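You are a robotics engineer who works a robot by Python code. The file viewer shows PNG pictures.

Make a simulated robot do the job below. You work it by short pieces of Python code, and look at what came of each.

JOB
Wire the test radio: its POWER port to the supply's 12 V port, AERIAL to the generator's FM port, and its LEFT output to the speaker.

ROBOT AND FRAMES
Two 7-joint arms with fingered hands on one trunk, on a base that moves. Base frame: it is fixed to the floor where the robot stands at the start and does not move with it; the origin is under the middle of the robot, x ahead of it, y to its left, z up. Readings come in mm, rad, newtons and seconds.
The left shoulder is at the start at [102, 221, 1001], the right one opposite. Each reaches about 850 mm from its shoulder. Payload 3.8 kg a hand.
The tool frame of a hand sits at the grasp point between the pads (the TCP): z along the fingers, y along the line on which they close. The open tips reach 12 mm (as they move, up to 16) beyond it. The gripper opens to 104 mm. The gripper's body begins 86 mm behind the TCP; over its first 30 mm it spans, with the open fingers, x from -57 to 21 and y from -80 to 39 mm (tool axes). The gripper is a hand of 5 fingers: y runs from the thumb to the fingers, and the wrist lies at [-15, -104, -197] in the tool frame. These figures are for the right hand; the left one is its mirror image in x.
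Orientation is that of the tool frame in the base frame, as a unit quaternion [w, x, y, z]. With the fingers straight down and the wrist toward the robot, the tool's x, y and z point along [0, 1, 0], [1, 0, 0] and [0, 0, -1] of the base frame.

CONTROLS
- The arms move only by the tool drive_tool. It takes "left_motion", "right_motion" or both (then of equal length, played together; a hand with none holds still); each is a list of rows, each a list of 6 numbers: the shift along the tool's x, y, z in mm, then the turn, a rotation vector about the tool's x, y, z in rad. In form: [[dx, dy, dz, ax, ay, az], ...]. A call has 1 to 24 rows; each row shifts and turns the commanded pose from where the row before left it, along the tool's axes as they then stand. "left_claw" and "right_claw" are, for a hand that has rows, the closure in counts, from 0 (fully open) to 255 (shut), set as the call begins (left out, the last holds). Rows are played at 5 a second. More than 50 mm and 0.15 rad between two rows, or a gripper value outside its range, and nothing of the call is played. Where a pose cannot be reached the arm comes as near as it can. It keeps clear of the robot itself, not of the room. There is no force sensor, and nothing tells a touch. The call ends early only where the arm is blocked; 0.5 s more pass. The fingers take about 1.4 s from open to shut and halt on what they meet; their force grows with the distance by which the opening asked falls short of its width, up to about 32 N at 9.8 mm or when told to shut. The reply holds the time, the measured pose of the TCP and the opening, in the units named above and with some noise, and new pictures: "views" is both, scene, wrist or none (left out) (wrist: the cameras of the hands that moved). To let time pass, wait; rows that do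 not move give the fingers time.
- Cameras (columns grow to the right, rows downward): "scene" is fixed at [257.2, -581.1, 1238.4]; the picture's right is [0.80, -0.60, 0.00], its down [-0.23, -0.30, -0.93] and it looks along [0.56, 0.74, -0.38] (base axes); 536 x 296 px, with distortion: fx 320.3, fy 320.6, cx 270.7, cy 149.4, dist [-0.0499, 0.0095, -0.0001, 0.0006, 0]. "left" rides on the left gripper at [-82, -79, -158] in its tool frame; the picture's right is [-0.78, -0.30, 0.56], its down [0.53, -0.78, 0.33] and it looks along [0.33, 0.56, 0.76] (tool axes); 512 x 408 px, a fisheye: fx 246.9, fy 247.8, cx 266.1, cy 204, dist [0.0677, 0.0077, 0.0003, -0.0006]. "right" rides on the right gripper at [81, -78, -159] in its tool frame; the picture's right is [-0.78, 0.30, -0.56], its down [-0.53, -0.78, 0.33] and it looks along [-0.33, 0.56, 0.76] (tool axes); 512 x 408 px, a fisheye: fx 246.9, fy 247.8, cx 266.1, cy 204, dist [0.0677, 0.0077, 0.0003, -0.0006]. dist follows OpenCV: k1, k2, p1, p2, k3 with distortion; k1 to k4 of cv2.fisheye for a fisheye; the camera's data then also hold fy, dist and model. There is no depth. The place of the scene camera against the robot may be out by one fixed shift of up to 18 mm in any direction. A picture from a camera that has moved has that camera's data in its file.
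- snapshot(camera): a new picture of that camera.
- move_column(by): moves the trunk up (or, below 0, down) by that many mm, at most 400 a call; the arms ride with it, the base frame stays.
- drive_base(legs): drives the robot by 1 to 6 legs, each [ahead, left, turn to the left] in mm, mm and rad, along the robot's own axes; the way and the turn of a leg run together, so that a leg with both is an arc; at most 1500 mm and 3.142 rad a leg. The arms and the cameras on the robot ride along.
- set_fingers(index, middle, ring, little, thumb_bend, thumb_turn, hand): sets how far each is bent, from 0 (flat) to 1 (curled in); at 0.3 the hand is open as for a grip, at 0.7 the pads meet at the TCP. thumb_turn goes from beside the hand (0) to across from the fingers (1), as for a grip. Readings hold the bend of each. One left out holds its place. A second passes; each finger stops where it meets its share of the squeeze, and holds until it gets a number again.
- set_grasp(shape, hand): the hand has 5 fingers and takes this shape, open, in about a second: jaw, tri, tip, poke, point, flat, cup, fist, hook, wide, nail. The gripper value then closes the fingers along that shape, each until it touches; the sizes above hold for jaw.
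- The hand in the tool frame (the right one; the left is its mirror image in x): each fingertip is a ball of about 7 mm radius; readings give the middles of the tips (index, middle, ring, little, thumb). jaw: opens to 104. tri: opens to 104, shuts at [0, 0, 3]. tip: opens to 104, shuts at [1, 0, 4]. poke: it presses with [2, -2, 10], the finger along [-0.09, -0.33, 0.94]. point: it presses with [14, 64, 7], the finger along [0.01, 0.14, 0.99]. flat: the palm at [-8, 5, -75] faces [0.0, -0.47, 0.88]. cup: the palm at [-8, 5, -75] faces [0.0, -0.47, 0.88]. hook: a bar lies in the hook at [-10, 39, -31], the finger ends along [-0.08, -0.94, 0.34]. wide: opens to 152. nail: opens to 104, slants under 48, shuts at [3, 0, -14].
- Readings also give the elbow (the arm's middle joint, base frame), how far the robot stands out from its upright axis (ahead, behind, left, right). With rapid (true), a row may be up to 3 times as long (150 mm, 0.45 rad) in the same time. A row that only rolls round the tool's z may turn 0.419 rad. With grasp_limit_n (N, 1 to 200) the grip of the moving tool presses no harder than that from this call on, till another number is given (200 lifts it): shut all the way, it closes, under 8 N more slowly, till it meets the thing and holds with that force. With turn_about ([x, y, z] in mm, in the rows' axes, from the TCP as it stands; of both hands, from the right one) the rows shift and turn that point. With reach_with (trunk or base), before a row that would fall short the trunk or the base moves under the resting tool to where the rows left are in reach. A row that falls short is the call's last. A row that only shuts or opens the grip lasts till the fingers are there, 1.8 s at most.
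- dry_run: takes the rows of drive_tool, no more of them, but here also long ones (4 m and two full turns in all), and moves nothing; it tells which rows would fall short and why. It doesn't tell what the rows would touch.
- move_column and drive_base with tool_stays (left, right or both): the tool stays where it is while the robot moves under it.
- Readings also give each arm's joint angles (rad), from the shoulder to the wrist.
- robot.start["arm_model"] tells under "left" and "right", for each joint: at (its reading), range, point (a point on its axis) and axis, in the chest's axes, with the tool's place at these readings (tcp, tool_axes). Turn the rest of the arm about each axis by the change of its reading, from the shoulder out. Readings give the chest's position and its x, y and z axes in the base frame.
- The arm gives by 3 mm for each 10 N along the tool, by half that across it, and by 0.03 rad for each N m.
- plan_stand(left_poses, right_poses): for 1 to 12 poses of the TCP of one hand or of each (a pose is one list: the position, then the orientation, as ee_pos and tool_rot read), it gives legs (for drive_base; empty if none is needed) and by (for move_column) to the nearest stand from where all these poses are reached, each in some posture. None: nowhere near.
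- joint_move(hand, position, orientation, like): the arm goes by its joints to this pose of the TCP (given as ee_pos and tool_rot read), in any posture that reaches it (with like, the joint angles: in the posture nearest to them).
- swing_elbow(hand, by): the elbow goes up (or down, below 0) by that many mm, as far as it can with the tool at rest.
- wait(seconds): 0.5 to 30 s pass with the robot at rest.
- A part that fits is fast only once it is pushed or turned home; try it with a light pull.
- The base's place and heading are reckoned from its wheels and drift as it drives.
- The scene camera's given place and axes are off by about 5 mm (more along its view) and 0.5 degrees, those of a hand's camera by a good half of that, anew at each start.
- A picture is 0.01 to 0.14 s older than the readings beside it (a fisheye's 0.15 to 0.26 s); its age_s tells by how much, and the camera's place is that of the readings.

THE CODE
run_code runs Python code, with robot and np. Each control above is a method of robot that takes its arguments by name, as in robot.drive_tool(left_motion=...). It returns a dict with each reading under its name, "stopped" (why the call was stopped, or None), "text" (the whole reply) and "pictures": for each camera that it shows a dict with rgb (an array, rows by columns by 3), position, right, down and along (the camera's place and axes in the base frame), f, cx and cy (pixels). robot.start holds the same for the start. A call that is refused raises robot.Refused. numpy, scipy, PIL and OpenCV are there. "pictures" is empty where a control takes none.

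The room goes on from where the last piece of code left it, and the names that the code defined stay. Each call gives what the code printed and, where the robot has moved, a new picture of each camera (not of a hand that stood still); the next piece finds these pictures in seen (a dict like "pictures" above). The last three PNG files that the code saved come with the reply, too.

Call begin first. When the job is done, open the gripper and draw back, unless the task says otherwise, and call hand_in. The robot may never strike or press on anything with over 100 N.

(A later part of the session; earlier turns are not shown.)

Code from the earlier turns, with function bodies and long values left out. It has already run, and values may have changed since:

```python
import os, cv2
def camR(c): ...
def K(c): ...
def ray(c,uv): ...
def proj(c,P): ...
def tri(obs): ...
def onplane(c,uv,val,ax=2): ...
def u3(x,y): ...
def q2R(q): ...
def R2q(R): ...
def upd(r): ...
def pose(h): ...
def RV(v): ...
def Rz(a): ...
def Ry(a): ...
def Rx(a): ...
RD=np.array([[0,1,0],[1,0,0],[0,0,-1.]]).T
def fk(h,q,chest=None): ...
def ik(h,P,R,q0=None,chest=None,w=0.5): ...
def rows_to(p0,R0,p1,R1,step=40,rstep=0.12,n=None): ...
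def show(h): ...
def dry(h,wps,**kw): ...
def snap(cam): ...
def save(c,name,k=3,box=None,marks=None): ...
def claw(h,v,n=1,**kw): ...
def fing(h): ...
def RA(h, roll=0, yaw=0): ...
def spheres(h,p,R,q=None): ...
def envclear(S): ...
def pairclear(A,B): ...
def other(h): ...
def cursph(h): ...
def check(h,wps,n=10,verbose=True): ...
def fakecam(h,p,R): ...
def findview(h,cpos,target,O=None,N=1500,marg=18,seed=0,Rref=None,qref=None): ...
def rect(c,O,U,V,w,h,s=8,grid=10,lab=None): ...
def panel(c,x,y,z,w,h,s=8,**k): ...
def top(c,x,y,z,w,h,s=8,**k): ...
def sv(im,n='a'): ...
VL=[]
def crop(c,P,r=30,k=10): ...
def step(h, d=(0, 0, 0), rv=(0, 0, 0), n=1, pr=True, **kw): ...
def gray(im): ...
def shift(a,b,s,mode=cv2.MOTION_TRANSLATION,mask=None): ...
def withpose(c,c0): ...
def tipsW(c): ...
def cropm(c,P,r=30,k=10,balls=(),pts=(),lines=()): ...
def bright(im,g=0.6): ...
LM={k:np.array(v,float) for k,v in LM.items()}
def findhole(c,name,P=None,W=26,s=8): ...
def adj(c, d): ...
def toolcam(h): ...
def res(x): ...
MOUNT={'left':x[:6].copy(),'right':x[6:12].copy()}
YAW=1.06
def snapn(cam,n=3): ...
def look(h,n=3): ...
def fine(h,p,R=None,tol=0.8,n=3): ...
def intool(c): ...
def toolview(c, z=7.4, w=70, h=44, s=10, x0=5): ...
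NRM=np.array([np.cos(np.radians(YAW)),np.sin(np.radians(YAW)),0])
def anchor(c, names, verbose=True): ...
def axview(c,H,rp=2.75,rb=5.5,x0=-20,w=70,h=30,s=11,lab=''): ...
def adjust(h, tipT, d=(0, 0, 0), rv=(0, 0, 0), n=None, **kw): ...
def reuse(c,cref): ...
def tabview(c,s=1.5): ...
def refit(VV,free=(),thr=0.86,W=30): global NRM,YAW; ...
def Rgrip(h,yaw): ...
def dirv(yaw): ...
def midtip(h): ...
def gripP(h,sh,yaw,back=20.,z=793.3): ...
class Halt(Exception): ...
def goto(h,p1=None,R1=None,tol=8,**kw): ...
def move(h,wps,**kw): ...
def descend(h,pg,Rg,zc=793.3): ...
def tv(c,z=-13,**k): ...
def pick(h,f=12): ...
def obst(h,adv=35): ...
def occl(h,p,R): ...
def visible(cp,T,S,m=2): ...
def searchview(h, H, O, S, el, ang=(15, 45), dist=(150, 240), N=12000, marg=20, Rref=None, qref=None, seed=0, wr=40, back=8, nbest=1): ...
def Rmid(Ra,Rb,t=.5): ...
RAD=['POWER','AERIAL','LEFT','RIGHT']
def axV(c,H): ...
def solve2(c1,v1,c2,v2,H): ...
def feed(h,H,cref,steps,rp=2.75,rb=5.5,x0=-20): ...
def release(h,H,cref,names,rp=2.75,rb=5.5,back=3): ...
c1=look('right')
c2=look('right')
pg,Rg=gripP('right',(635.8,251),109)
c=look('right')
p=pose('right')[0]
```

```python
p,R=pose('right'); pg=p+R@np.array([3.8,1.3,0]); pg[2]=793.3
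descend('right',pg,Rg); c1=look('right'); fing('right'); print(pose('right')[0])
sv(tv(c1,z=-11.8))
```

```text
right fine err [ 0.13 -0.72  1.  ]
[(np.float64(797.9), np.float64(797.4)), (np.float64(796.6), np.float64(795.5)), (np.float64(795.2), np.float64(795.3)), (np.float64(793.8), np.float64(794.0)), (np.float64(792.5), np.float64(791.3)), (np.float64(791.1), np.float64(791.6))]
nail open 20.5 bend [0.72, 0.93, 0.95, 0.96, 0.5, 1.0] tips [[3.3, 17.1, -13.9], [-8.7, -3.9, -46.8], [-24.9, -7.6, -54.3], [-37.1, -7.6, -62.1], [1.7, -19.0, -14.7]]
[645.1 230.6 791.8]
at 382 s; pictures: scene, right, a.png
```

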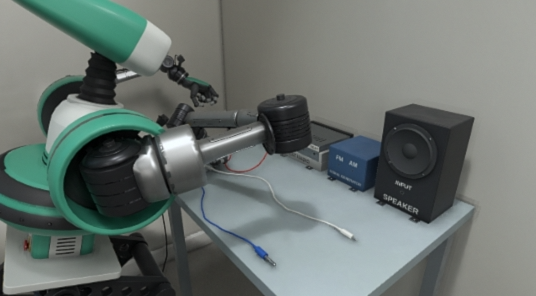

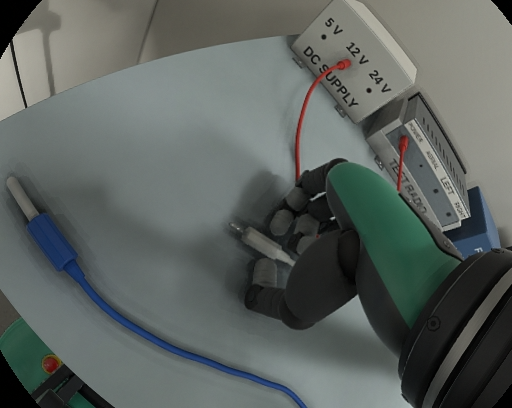

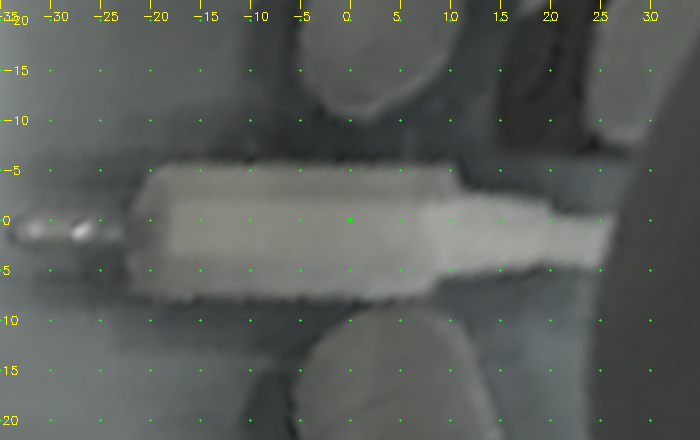

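```python
ca,cb=pick('right')
for roll in (30,45,55,65,80):
    R=RA('right',roll,YAW); p=LM['AERIAL']+14*NRM-R@np.array([37,-2,-13.])
    q,e=ik('right',p,R,np.array([2.04,0.36,-1.64,1.24,-1.23,1.36,-0.73])); print(roll,q,round(e,1),fk('right',q)[2][3])
```

```text
nail open 9.4 bend [0.75, 0.96, 0.98, 1.0, 0.5, 1.0] tips [[4.0, 10.3, -15.2], [-8.0, -4.4, -51.8], [-24.1, -6.9, -60.3], [-35.7, -8.6, -65.9], [1.6, -12.6, -15.4]]
nail open 5.4 bend [0.75, 1.0, 1.0, 1.0, 0.5, 1.0] tips [[5.7, 8.9, -13.2], [-7.6, -2.9, -59.0], [-24.0, -3.9, -64.4], [-37.6, -5.9, -71.4], [3.3, -12.1, -15.0]]
30 [ 2.14  0.13 -1.8   1.07 -1.34  1.62 -0.69] 0.0 [ 630.71 -102.22 1067.64]
45 [ 2.08  0.3  -1.71  1.21 -1.29  1.45 -0.71] 0.0 [ 627.43 -152.79 1051.68]
55 [ 2.02  0.4  -1.65  1.27 -1.24  1.34 -0.75] 0.0 [ 622.12 -181.19 1035.12]
65 [ 1.94  0.49 -1.59  1.32 -1.18  1.24 -0.82] 0.0 [ 615.04 -204.58 1015.12]
80 [ 1.8   0.58 -1.48  1.36 -1.06  1.1  -0.97] 0.0 [ 602.57 -229.19  979.96]
at 386 s; pictures: scene, right, a.png
```

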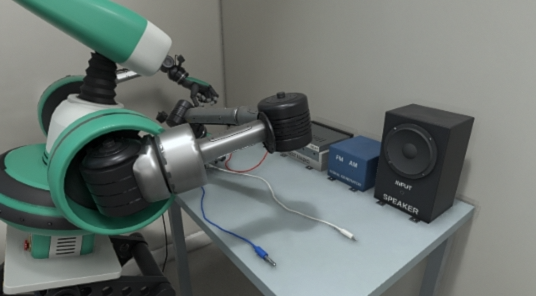

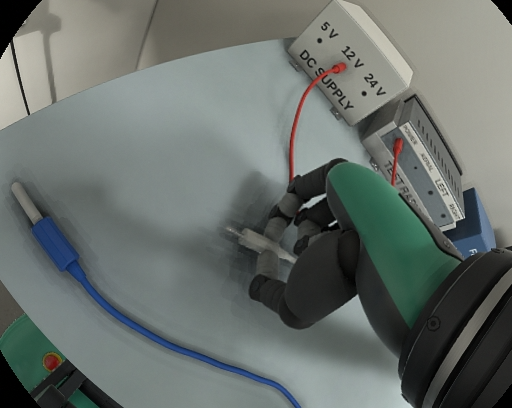

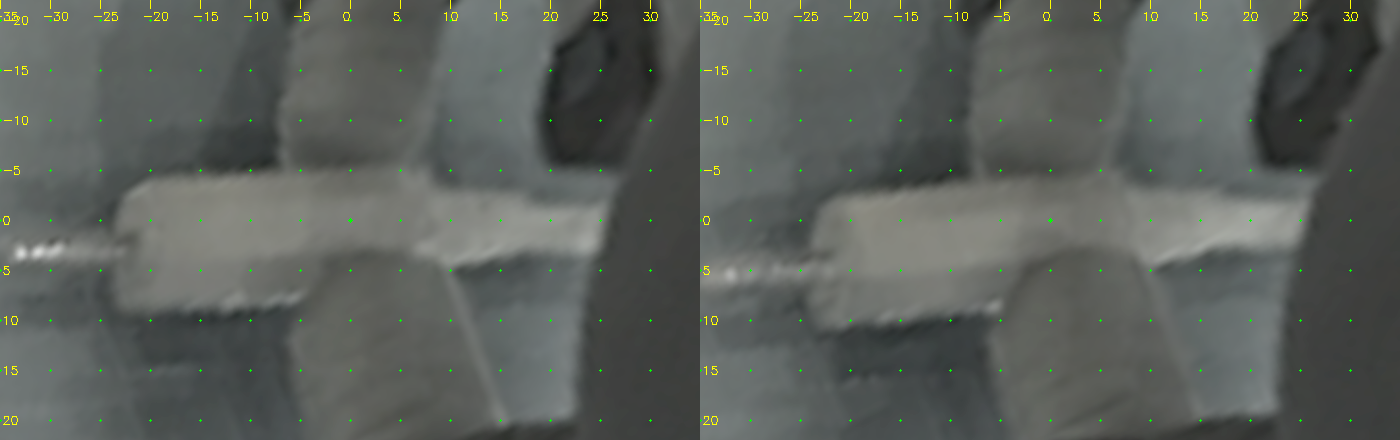

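```python
H=LM['AERIAL']; tipT=np.array([39,-6,-13.])
RI=RA('right',55,YAW); RI=RI@Rz(7)
step('right',(0,0,30),n=4,pr=False)
p=H-25*NRM-RI@tipT
move('right',[([660,120,845],Rz(5)@RD),([740,90,860],Rmid(RD,RI)),([800,130,855],RI),(p,RI)],step=20,rstep=0.08,me=3)
c=look('right'); fing('right'); show('right'); sv(tv(c,x0=10))
O=obst('right',40); p,R=pose('right'); S=occl('right',p+22*NRM,R)
qnL=np.array([1.6,1.0,-1.1,2.0,1.0,-1.4,1.0])
LS=searchview('left',H,O,S,(10,38),ang=(20,55),dist=(170,270),qref=qnL,Rref=Ry(-20)@RD,wr=100,N=20000,nbest=4,marg=18)
LT=searchview('left',H,O,S,(70,110),ang=(14,35),qref=qnL,back=4,nbest=3)
```

```text
right to [660. 120. 845.] env 12 other 295 ikerr 0.0 q [ 2.14  0.59 -1.62  2.38 -2.01  1.57 -1.42]
right to [740.  90. 860.] env 26 other 334 ikerr 0.0 q [ 2.03  0.67 -1.5   1.96 -1.62  1.62 -1.03]
right to [800. 130. 855.] env 23 other 377 ikerr 0.0 q [ 1.89  0.59 -1.42  1.61 -1.34  1.49 -0.48]
right to [831.1  149.16 841.4 ] env 10 other 361 ikerr 0.0 q [ 1.88  0.47 -1.44  1.43 -1.36  1.48 -0.55]
nail open 5.8 bend [0.75, 1.0, 1.0, 1.0, 0.5, 1.0] tips [[5.8, 8.2, -13.8], [-7.6, -2.9, -59.0], [-24.0, -3.9, -64.4], [-37.6, -5.9, -71.4], [5.9, -12.7, -15.0]]
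right pos [829.9 149.9 841.1] x [ 0.99 -0.05 -0.1 ] y [-0.11 -0.57 -0.81] z [-0.01  0.82 -0.57] open 5.8 
   q [1.883, 0.473, -1.435, 1.447, -1.356, 1.482, -0.536] elbow [619.8, -202.6, 1001.5] t 396.7
view 472 cam [778.42 256.49 936.68] el,ang [36.33 38.24] D 187 tcp [955.9  176.33 938.73] z [ 0.65 -0.54 -0.53] rot 67 q [ 1.76  0.87 -1.5   1.62  0.48  0.16  0.73]
view 472 cam [775.02 245.84 931.61] el,ang [37.26 41.4 ] D 180 tcp [952.41 166.44 944.12] z [ 0.73 -0.44 -0.52] rot 72 q [ 1.22  0.65 -0.72  1.67  1.52 -0.44 -0.94]
view 472 cam [755.76 238.69 907.28] el,ang [29.72 50.07] D 181 tcp [932.36 170.33 952.76] z [ 0.74 -0.6  -0.3 ] rot 72 q [ 1.2   0.79 -0.91  1.73  0.5   0.17  0.38]
view 472 cam [759.21 235.73 915.77] el,ang [34.04 48.9 ] D 179 tcp [941.89 177.88 950.57] z [ 0.85 -0.3  -0.43] rot 73 q [ 1.54  0.89 -1.2   1.83  0.33 -0.16  0.36]
view 385 cam [ 835.59  163.81 1016.1 ] el,ang [81.6  19.57] D 178 tcp [756.16 211.61 844.82] z [-0.59 -0.33 -0.74] rot 50 q [ 1.67  0.62 -1.12  1.67  1.51 -1.9   1.51]
view 385 cam [ 810.72  176.3  1019.76] el,ang [77.58 25.88] D 193 tcp [822.34 262.07 845.29] z [-0.03 -0.16 -0.99] rot 37 q [ 1.65  0.72 -1.15  1.93  0.92 -1.84  1.66]
view 385 cam [ 828.73  145.27 1028.24] el,ang [88.04 20.54] D 191 tcp [774.34 200.51 849.58] z [-0.58 -0.23 -0.78] rot 41 q [ 1.69  0.57 -1.11  1.61  1.45 -1.85  1.27]
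at 397 s; pictures: scene, right, a.png
```

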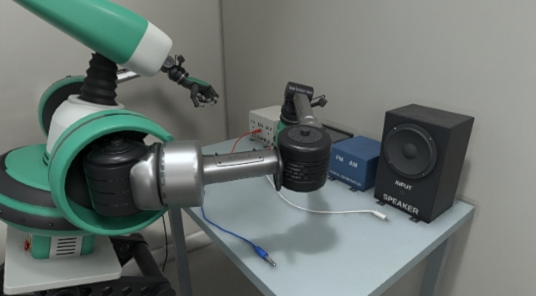

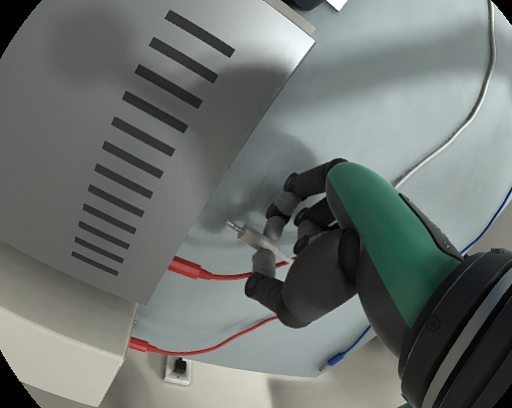

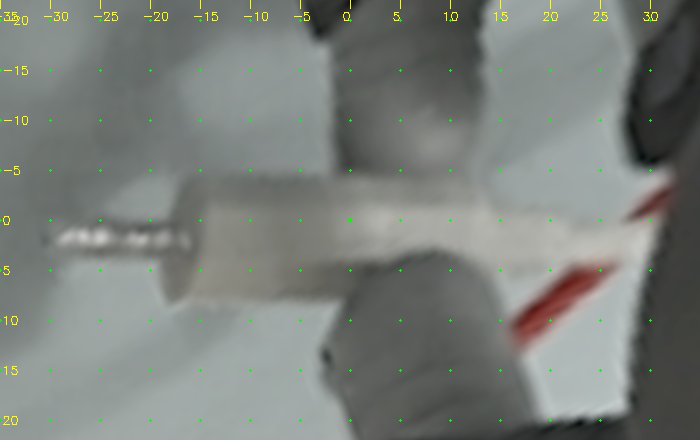

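```python
tipT=np.array([40.5,-2,-13.]); RI=RA('right',55,YAW)
goto('right',H-22*NRM-RI@tipT,RI,step=5,rstep=0.03)
VS=LS[1]; VT=LT[2]
PATH=[(VT[0]+[0,60,80],VT[1]),(np.array([860,270,975.]),Rmid(RD,VS[1],0.4)),(VS[0]+[-5,25,25],VS[1])]
move('left',[([830,400,970],RD)]+PATH[1:]+[VS])
cs=anchor(look('left',4),RAD[1:]); show('left')
move('left',PATH[::-1]+[VT])
ct=anchor(look('left',4),RAD[1:]); show('left')
sv(np.hstack([axview(cs,H,1.75,5.3,x0=-25),axview(ct,H,1.75,5.3,x0=-25)]))
```

```text
right err [ 0.15 -1.13  0.86] rot [0.28 0.19 0.26]
left to [830. 400. 970.] env 70 other 225 ikerr 0.0 q [ 2.32  1.17 -1.58  1.88  1.42 -1.4   0.73]
left to [860. 270. 975.] env 59 other 126 ikerr 0.0 q [ 2.22  1.1  -1.58  2.08  1.09 -0.93  0.75]
left to [947.41 191.44 969.12] env 45 other 78 ikerr 0.0 q [ 2.08  0.92 -1.79  1.7   0.76  0.15  0.4 ]
left to [952.41 166.44 944.12] env 31 other 55 ikerr 0.0 q [ 1.91  0.86 -1.64  1.67  0.76  0.1   0.3 ]
anchor ['AERIAL', 'LEFT'] [-0.37 -1.41  1.03  0.17  0.16  0.14] res 0.12260709093811784
left pos [953.2 167.1 945.7] x [0.68 0.55 0.49] y [ 0.08 -0.71  0.7 ] z [ 0.73 -0.43 -0.52] open 25.2 
   q [1.943, 0.864, -1.67, 1.672, 0.778, 0.103, 0.298] elbow [562.9, 554.2, 1004.8] t 405.4
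left to [947.41 191.44 969.12] env 34 other 58 ikerr 0.0 q [ 2.1   0.92 -1.81  1.7   0.77  0.15  0.4 ]
left to [860. 270. 975.] env 45 other 84 ikerr 0.0 q [ 2.28  1.1  -1.65  2.08  1.11 -0.91  0.76]
left to [774.34 260.51 929.58] env 55 other 105 ikerr 0.0 q [ 2.28  0.74 -1.66  1.57  1.91 -1.68  1.13]
left to [774.34 200.51 849.58] env 24 other 27 ikerr 0.0 q [ 2.16  0.63 -1.72  1.61  1.83 -1.5   1.25]
anchor ['AERIAL', 'LEFT', 'RIGHT'] [-1.26 -0.94  1.62  0.01 -0.1   0.04] res 0.09308808720635398
left pos [775.4 200.3 849.3] x [-0.27  0.96 -0.08] y [ 0.77  0.17 -0.62] z [-0.58 -0.23 -0.78] open 25.1 
   q [2.096, 0.632, -1.66, 1.602, 1.785, -1.532, 1.25] elbow [600.1, 498.7, 1053.2] t 412.6
at 413 s; pictures: scene, right, left, a.png
```

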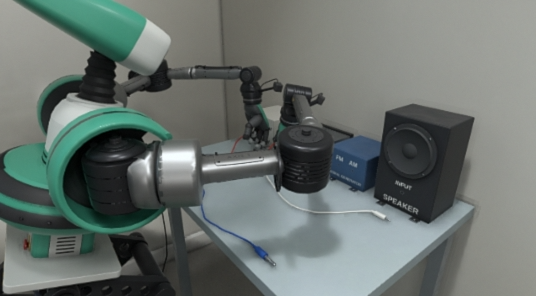

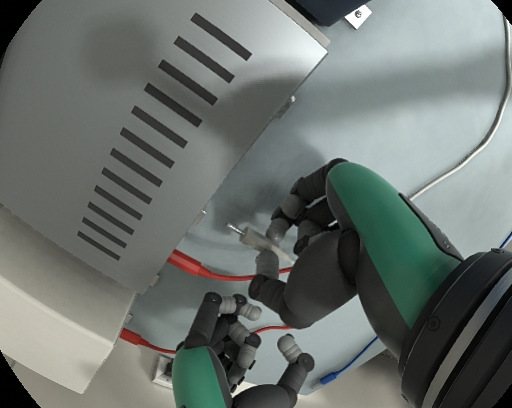

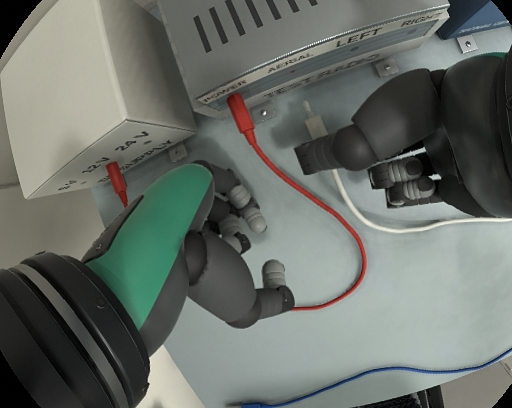

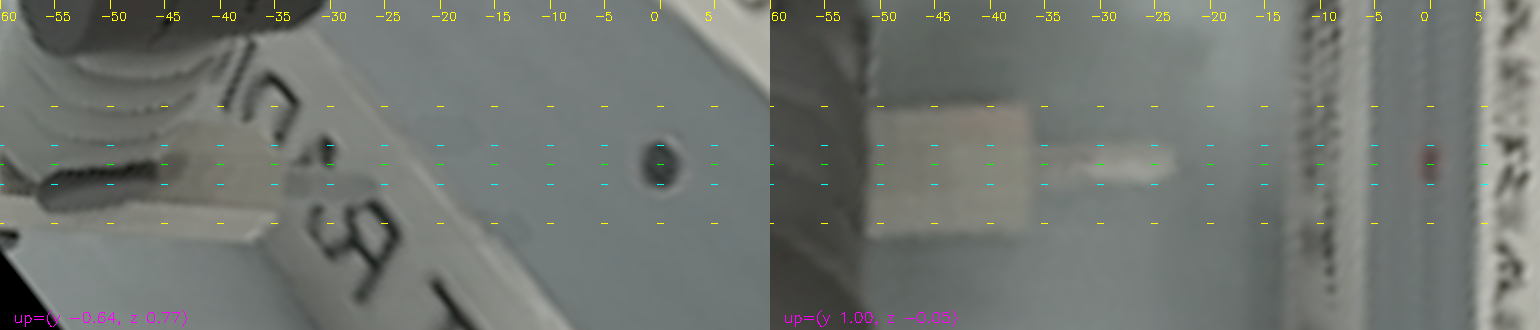

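```python
adjust('right',tipT,(20,-0.1,3.0),(0,-3.5,-2.3))
ct=anchor(look('left',4),RAD[1:])
move('left',PATH+[VS])
cs=anchor(look('left',4),RAD[1:])
sv(np.hstack([axview(cs,H,1.75,5.3),axview(ct,H,1.75,5.3)]))
```

```text
right tip [892.8  140.02 853.67] open 6.0
anchor ['AERIAL'] [-1.41 -0.01  0.16 -0.   -0.06 -0.04] res 0.007047897513245971
left to [774.34 260.51 929.58] env 23 other 33 ikerr 0.0 q [ 2.21  0.75 -1.6   1.58  1.87 -1.7   1.15]
left to [860. 270. 975.] env 55 other 104 ikerr 0.0 q [ 2.2   1.1  -1.57  2.08  1.08 -0.93  0.75]
left to [947.41 191.44 969.12] env 45 other 78 ikerr 0.0 q [ 2.06  0.92 -1.77  1.7   0.74  0.15  0.41]
left to [952.41 166.44 944.12] env 31 other 56 ikerr 0.0 q [ 1.88  0.86 -1.63  1.67  0.74  0.1   0.31]
no anchor
at 422 s; pictures: scene, right, left, a.png
```

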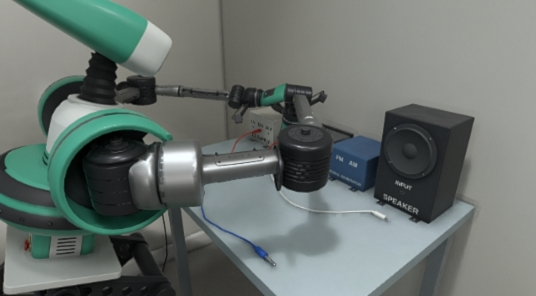

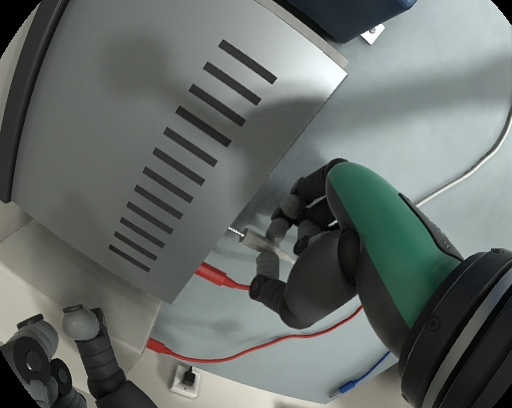

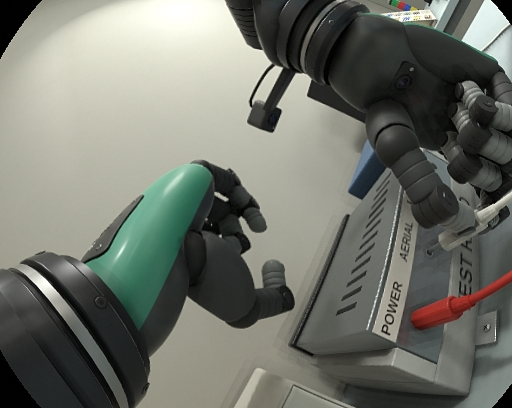

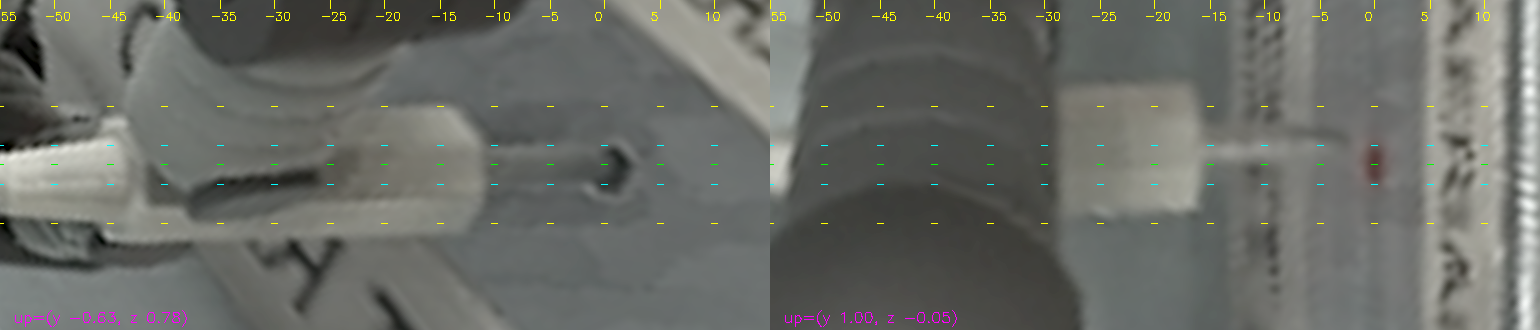

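```python
adjust('right',tipT,(0,-1.5,-2.1),(0,2,-0.5))
c=look('left',4); cs2=reuse(c,cs); co=snapn('right',2)
move('left',PATH[::-1]+[VT])
ct=anchor(look('left',4),RAD[1:]); co2=snapn('right',2)
sv(np.vstack([np.hstack([axview(cs2,H,1.75,5.3),axview(ct,H,1.75,5.3)]),np.hstack([tv(x,x0=10,h=20,s=11) for x in (co,co2)])]))
```

```text
right tip [893.2  136.67 850.41] open 6.0
left to [947.41 191.44 969.12] env 32 other 59 ikerr 0.0 q [ 2.1   0.92 -1.82  1.7   0.8   0.16  0.37]
left to [860. 270. 975.] env 45 other 87 ikerr 0.0 q [ 2.25  1.1  -1.61  2.08  1.1  -0.92  0.75]
left to [774.34 260.51 929.58] env 55 other 105 ikerr 0.0 q [ 2.25  0.75 -1.63  1.57  1.89 -1.69  1.14]
left to [774.34 200.51 849.58] env 24 other 26 ikerr 0.0 q [ 2.13  0.63 -1.69  1.61  1.81 -1.52  1.25]
anchor ['AERIAL'] [-1.43  0.19  0.27 -0.02 -0.06 -0.04] res 0.0071290462798856424
at 431 s; pictures: scene, right, left, a.png
```

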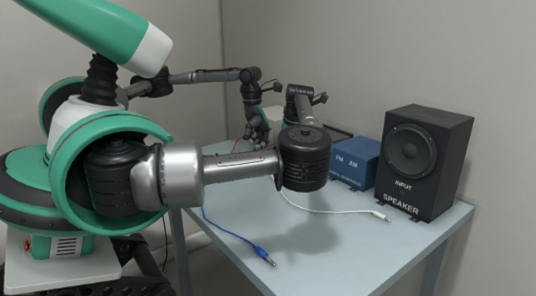

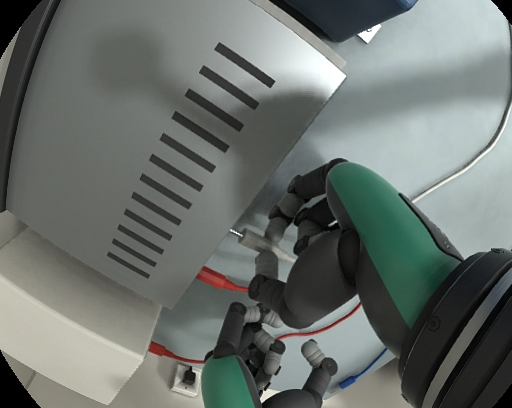

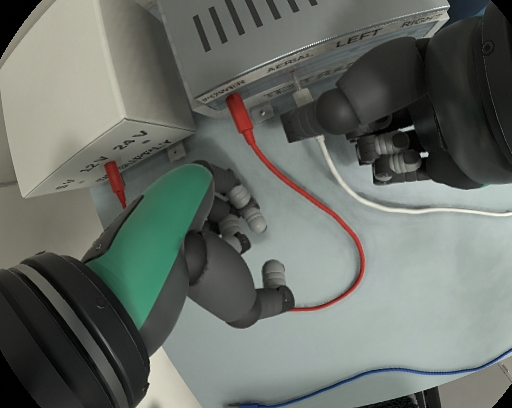

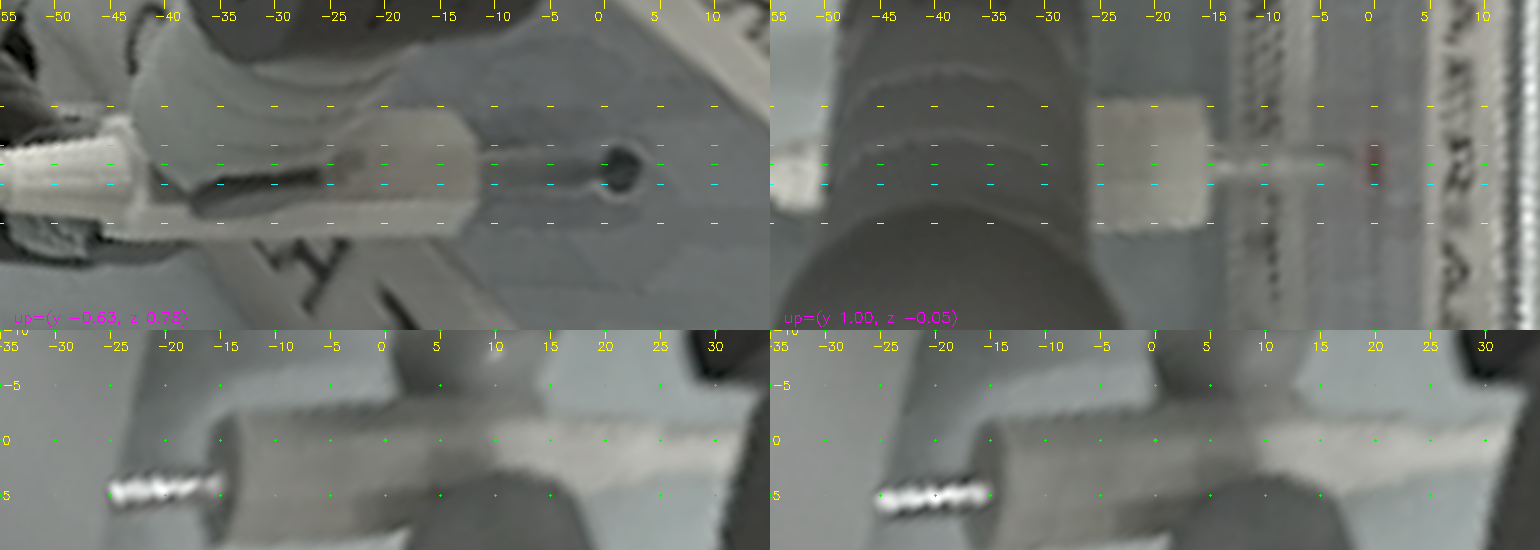

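```python
feed('right',H,ct,[(2.5,0,-0.5),(2.5,0,0),(2.5,0,0)],1.75,5.3)
```

```text
right tip [896.91 137.33 850.43] open 5.9
   tips [  4.6   8.5 -13.9] [  3.8 -11.4 -14.9]
right tip [898.11 136.44 850.65] open 6.1
   tips [  4.6   8.5 -13.9] [  3.1 -11.5 -14.4]
right tip [898.31 138.04 851.35] open 6.3
   tips [  4.3   9.2 -13.4] [  3.1 -11.5 -14.4]
at 434 s; pictures: scene, right, a.png
```

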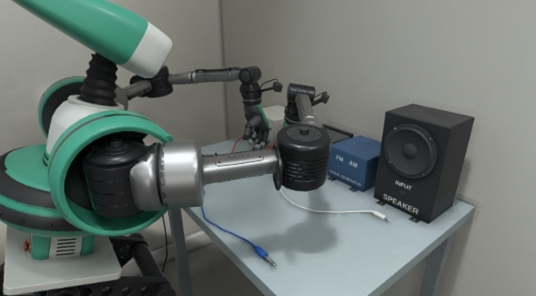

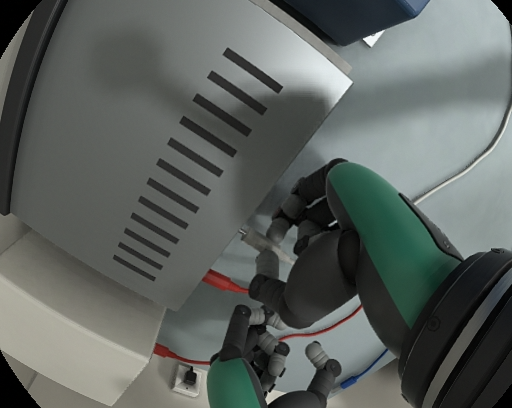

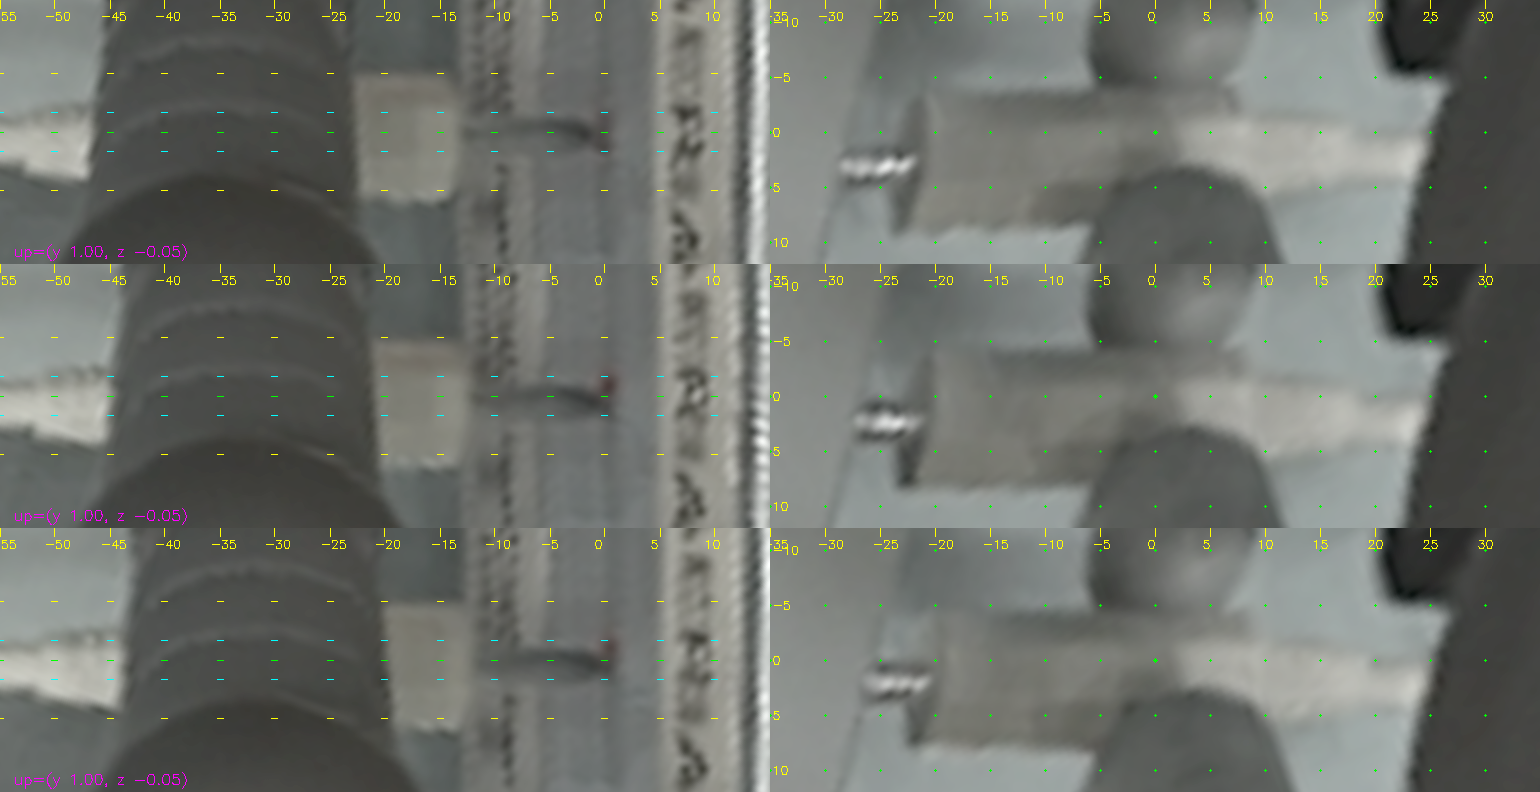

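```python
adjust('right',tipT,(-4.0,0,0))
c=look('left',4); ct2=reuse(c,ct); co=snapn('right',2)
move('left',PATH+[VS])
c=look('left',4); co2=snapn('right',2)
# register the side view on the label strip
def register(c,cref,Pc,w=110,h=16,s=4,mask=None):
    a=panel(cref,*Pc,w,h,s,grid=0); 
    for it in range(2):
        b=panel(c,*Pc,w,h,s,grid=0); sh=shift(a,b,s)
        c=dict(c); c['position']=c['position']+np.array([0,sh[0],sh[1]])
    return c
REFRAD=anchor(adj(VL[3],MOUNT['left']),RAD)
LAB=LM['AERIAL']+[0,20,18.5]
cs=register(c,REFRAD,LAB,w=95,h=14); print(cs['position']-c['position'])
sv(np.vstack([np.hstack([axview(cs,H,1.75,5.3),axview(ct2,H,1.75,5.3)]),np.hstack([tv(x,x0=10,h=20,s=11) for x in (co2,co)])]))
sv(bright(np.hstack([panel(x,*(H+[0,10,8]),70,40,10,grid=5) for x in (cs,REFRAD)]),.7),'b')
```

```text
right tip [896.38 137.41 850.72] open 6.3
left to [774.34 260.51 929.58] env 23 other 34 ikerr 0.0 q [ 2.14  0.75 -1.48  1.58  1.82 -1.77  1.16]
left to [860. 270. 975.] env 55 other 106 ikerr 0.0 q [ 2.1   1.1  -1.44  2.08  1.08 -0.98  0.71]
left to [947.41 191.44 969.12] env 45 other 80 ikerr 0.0 q [ 2.14  0.92 -1.86  1.7   0.89  0.17  0.3 ]
left to [952.41 166.44 944.12] env 31 other 57 ikerr 0.0 q [ 1.96  0.87 -1.69  1.68  0.91  0.11  0.17]
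anchor ['POWER', 'AERIAL', 'LEFT', 'RIGHT'] [ 1.71 -0.31 -1.66  0.07  0.14  0.08] res 0.07362366084041128
[ 0.   -0.85 -0.3 ]
at 442 s; pictures: scene, left, a.png, b.png
```

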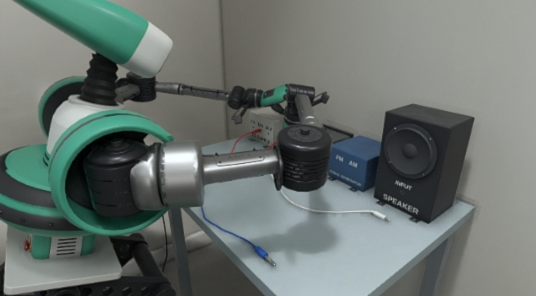

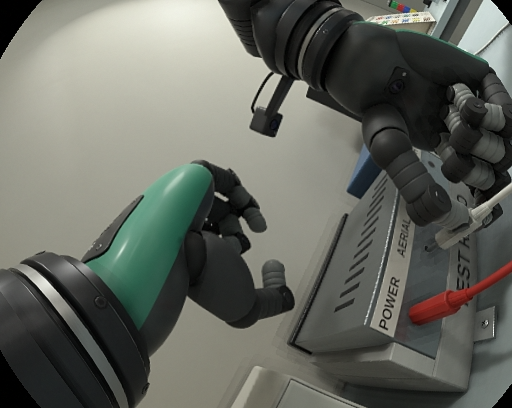

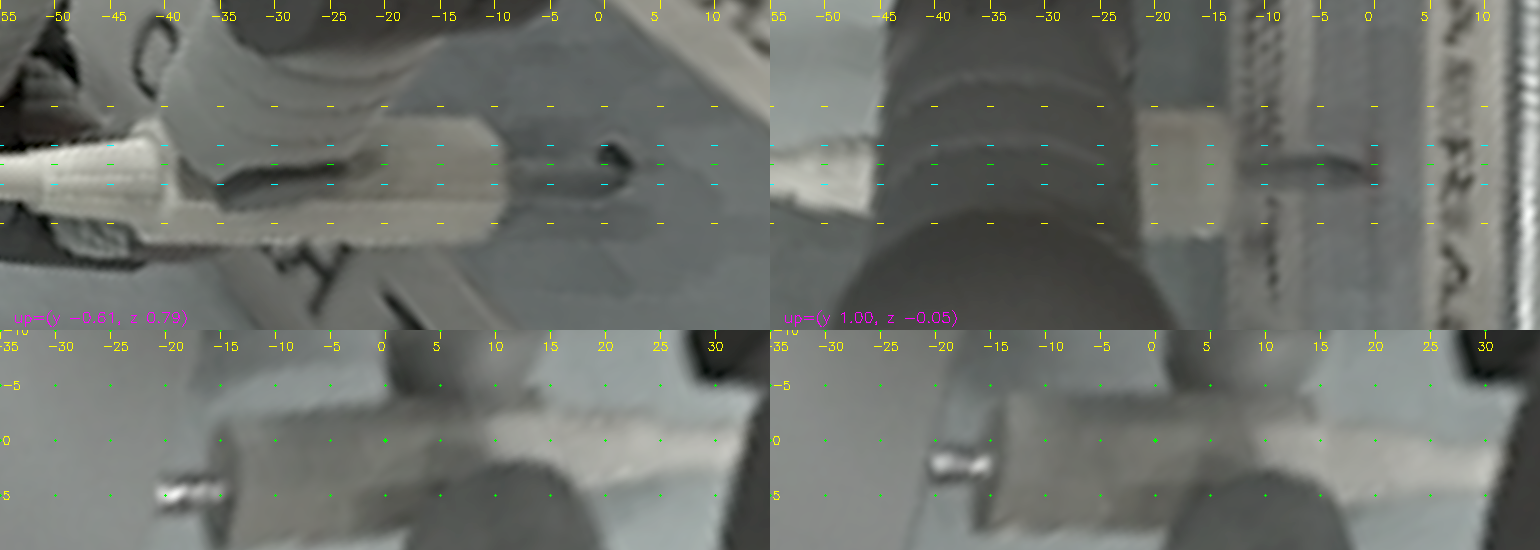

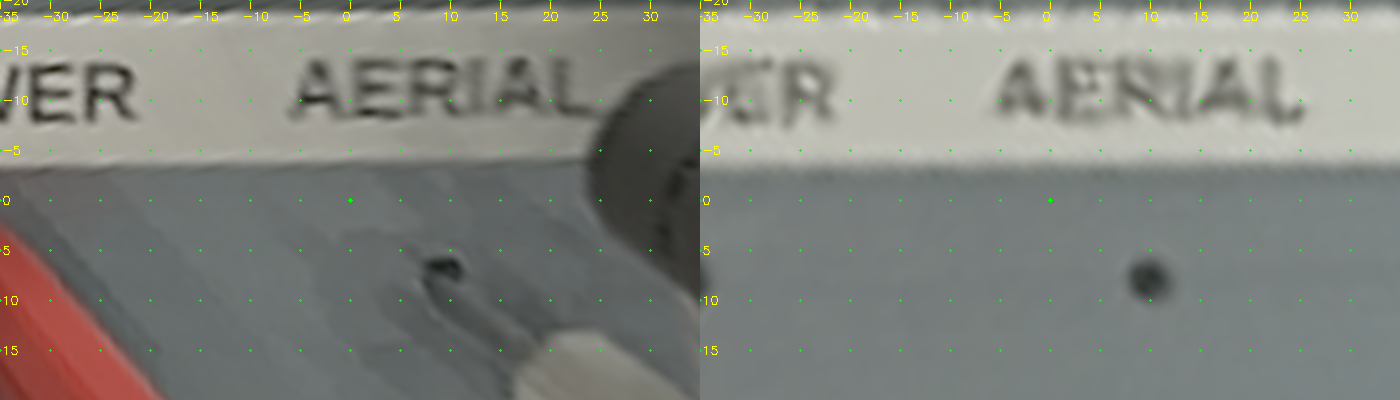

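```python
ZT=879
def toprad(c,cref): return rect(reuse(c,cref),(935,120,ZT),(0,-1,0),(-1,0,0),130,60,4,grid=0)
print('hand shift VT->VS',shift(toprad(co,co),toprad(co2,co),4), co['position'],co2['position'],co['tool'][0],co2['tool'][0])
ims=[]
for i in range(3):
    upd(robot.wait(seconds=1.5)); x=snapn('right',2); ims.append(tv(x,x0=10,h=20,s=8)); print(shift(toprad(co,co),toprad(x,co),4),x['tips'][[0,4]].ravel())
sv(np.vstack(ims+[tv(co2,x0=10,h=20,s=8)]))
```

```text
hand shift VT->VS [-0.14  0.37] [932.18  62.82 996.49] [932.28  62.92 996.49] [856.4 148.2 840.5] [857.7 148.5 840.7]
[0.07 0.1 ] [  4.9   8.  -13.8   3.2 -12.5 -15.6]
[0.02 0.1 ] [  4.9   8.  -13.8   3.2 -12.5 -15.6]
[0.03 0.1 ] [  4.9   8.  -13.8   3.2 -12.5 -15.6]
at 446 s; pictures: scene, a.png
```

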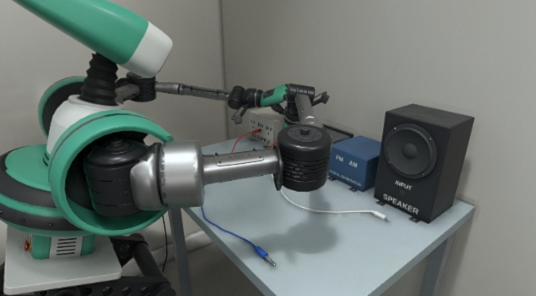

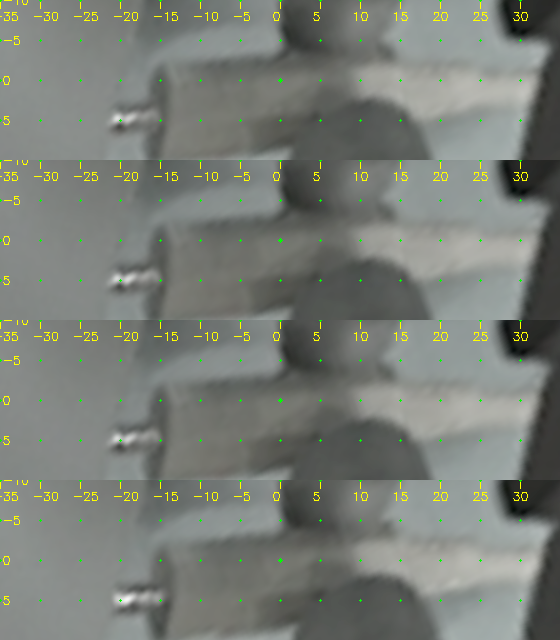

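```python
def peek(h,H,cref,rp,rb,lab=None):
    c=look(other(h),4); co=snapn(h,2)
    c=register(c,*lab) if lab else reuse(c,cref)
    return np.hstack([axview(c,H,rp,rb,x0=-12,w=44,h=20,s=14),cv2.resize(bright(panel(c,*H,20,20,14,grid=5),.7),(280,280)),tv(co,x0=10,w=48,h=20,s=14)])
LB=(REFRAD,LAB,95,14)
ims=[]
for d in [(0,-1.2,0.9),(1.2,0,0)]:
    adjust('right',tipT,d); ims.append(peek('right',H,cs,1.75,5.3,LB))
sv(np.vstack(ims))
```

```text
right tip [897.11 136.43 851.63] open 5.5
code18:3: RuntimeWarning: invalid value encountered in divide
  g=cv2.cvtColor(im,cv2.COLOR_RGB2GRAY).astype(np.float32); return g/g.mean()
right tip [898.31 135.93 851.13] open 5.5
at 448 s; pictures: scene, a.png
```

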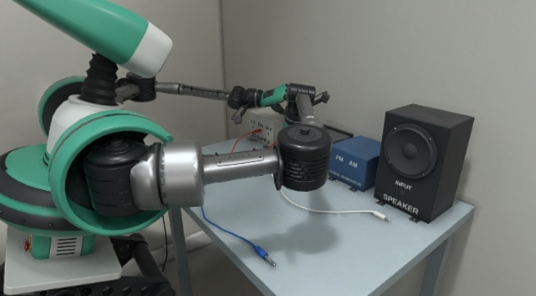

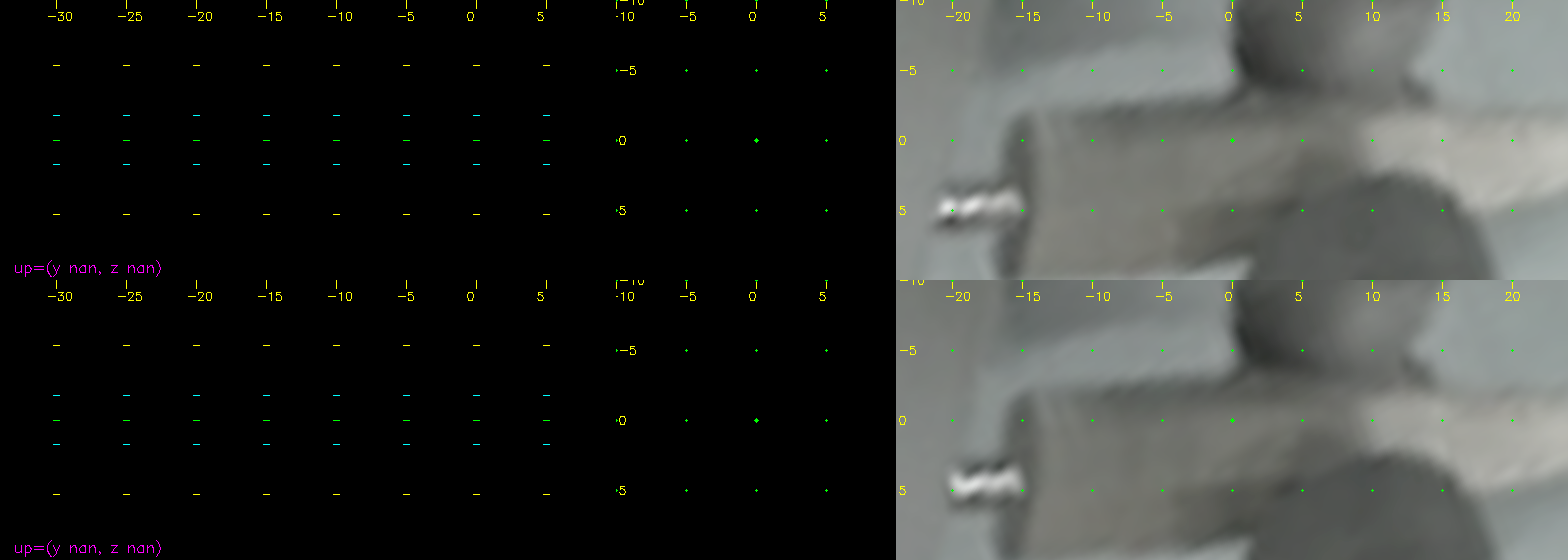

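```python
def register(c,cref,Pc,w=110,h=16,s=4):
    a=panel(cref,*Pc,w,h,s,grid=0); c=reuse(c,cref)
    for it in range(2):
        b=panel(c,*Pc,w,h,s,grid=0); ga,gb=gray(a),gray(b); W=np.array([[1,0,0],[0,1,0]],np.float32)
        try: cc,W=cv2.findTransformECC(ga,gb,W,cv2.MOTION_TRANSLATION,(3,100,1e-6),None,7)
        except Exception as e: print('reg failed'); return c
        sh=W[:,2]/s; c=dict(c); c['position']=c['position']+np.array([0,sh[0],sh[1]])
    print('reg',c['position']-cref['position'],round(cc,3)); return c
LB=(cs,LM['AERIAL']+[0,30,18.5],70,22)
sv(peek('right',H,cs,1.75,5.3,LB))
```

```text
reg [ 0.   -0.06  0.1 ] 0.996
at 449 s; pictures: scene, a.png
```

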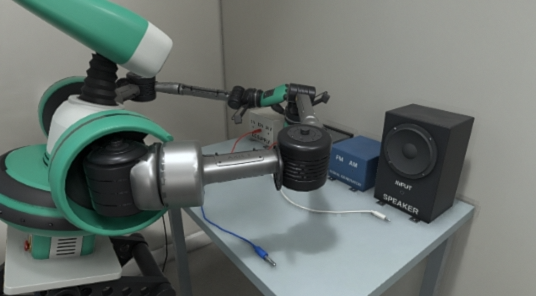

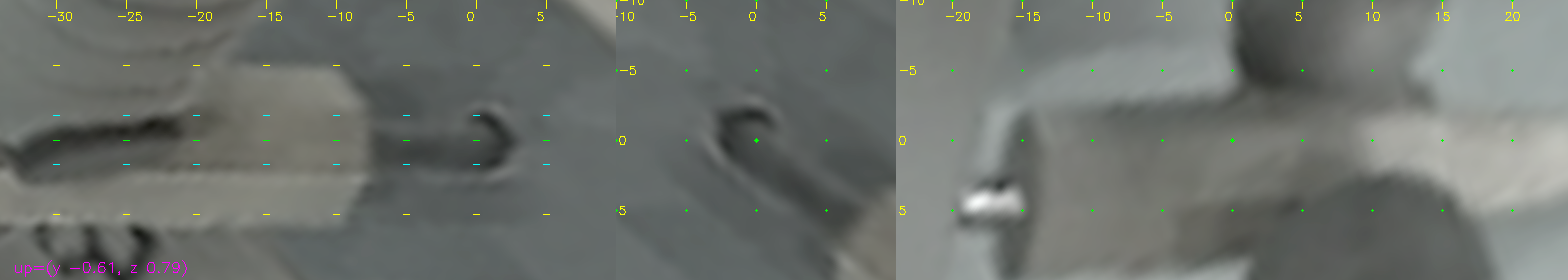

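```python
ims=[]
for d in [(2,-0.2,0.3),(2.5,0,0),(2.5,0,0)]:
    adjust('right',tipT,d); ims.append(peek('right',H,cs,1.75,5.3,LB))
sv(np.vstack(ims))
```

```text
right tip [900.51 136.83 852.63] open 5.5
reg [ 0.   -0.18  0.12] 0.994
right tip [901.41 136.74 852.65] open 5.5
reg [ 0.   -0.31  0.21] 0.989
right tip [905.71 136.84 852.15] open 5.5
reg [ 0.   -0.22  0.21] 0.982
at 452 s; pictures: scene, right, a.png
```

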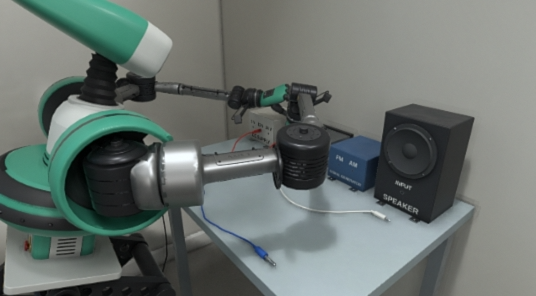

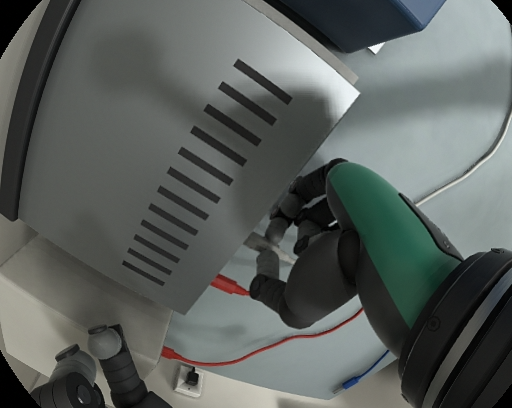

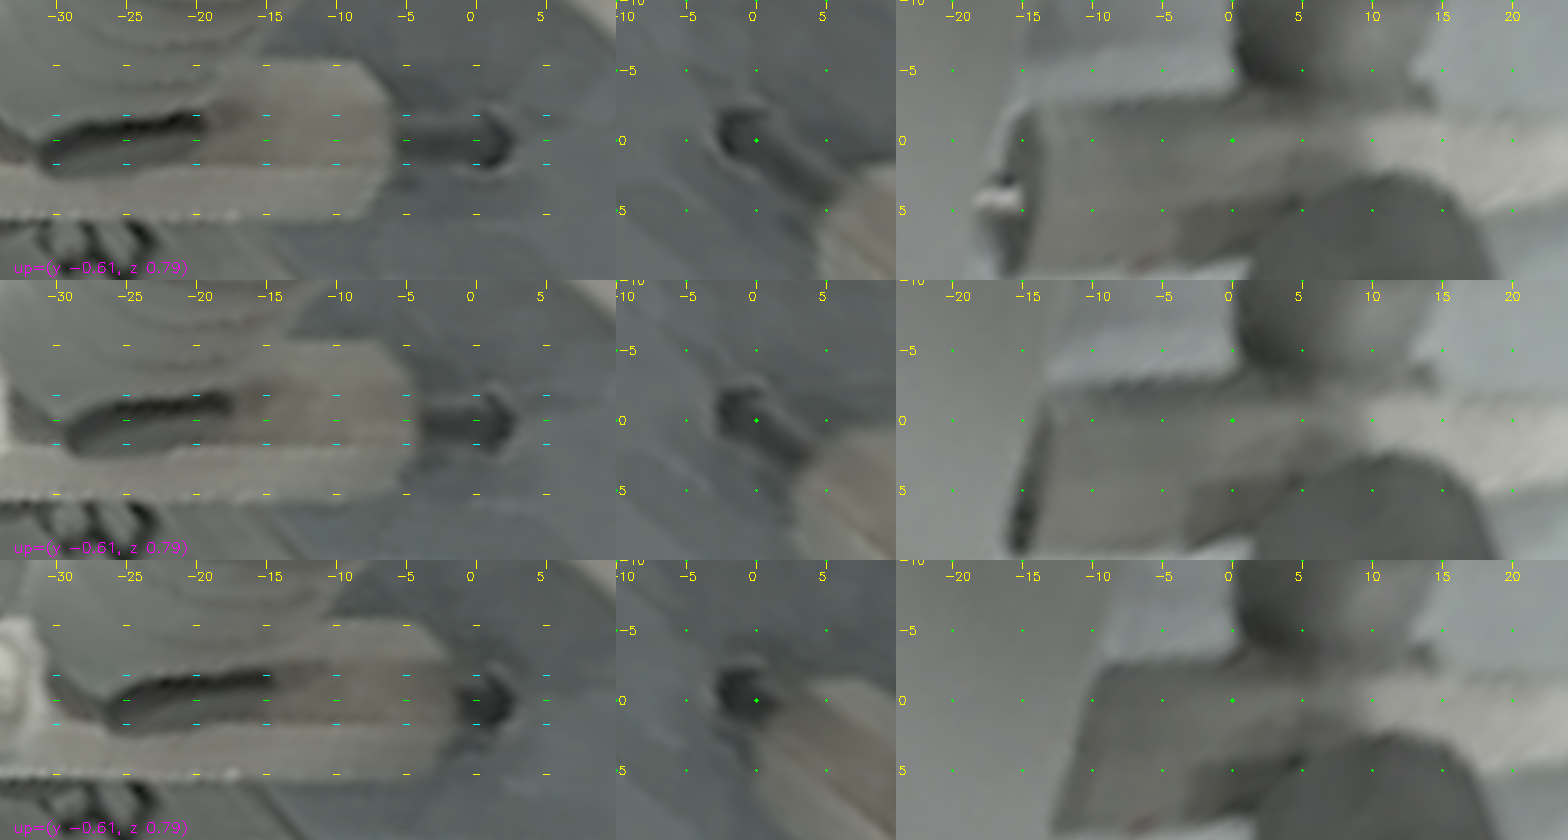

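```python
claw('right',255,2,grasp_limit_n=16)
feed('right',H,cs,[(3,0,0),(3,0,0),(2.5,0,0),(2,0,0)],1.75,5.3)
```

```text
right tip [906.2  136.37 851.41] open 5.4
   tips [  5.4   7.8 -13.8] [  4.2 -11.2 -14.3]
right tip [907.33 137.11 853.2 ] open 5.5
   tips [  5.4   7.8 -13.8] [  2.9 -12.2 -15.5]
right tip [911.22 137.51 852.14] open 5.5
   tips [  5.4   7.8 -13.8] [  2.9 -12.4 -15.2]
right tip [911.98 138.21 851.92] open 5.5
   tips [  5.4   7.8 -13.8] [  2.9 -12.4 -15.2]
at 457 s; pictures: scene, right, a.png
```

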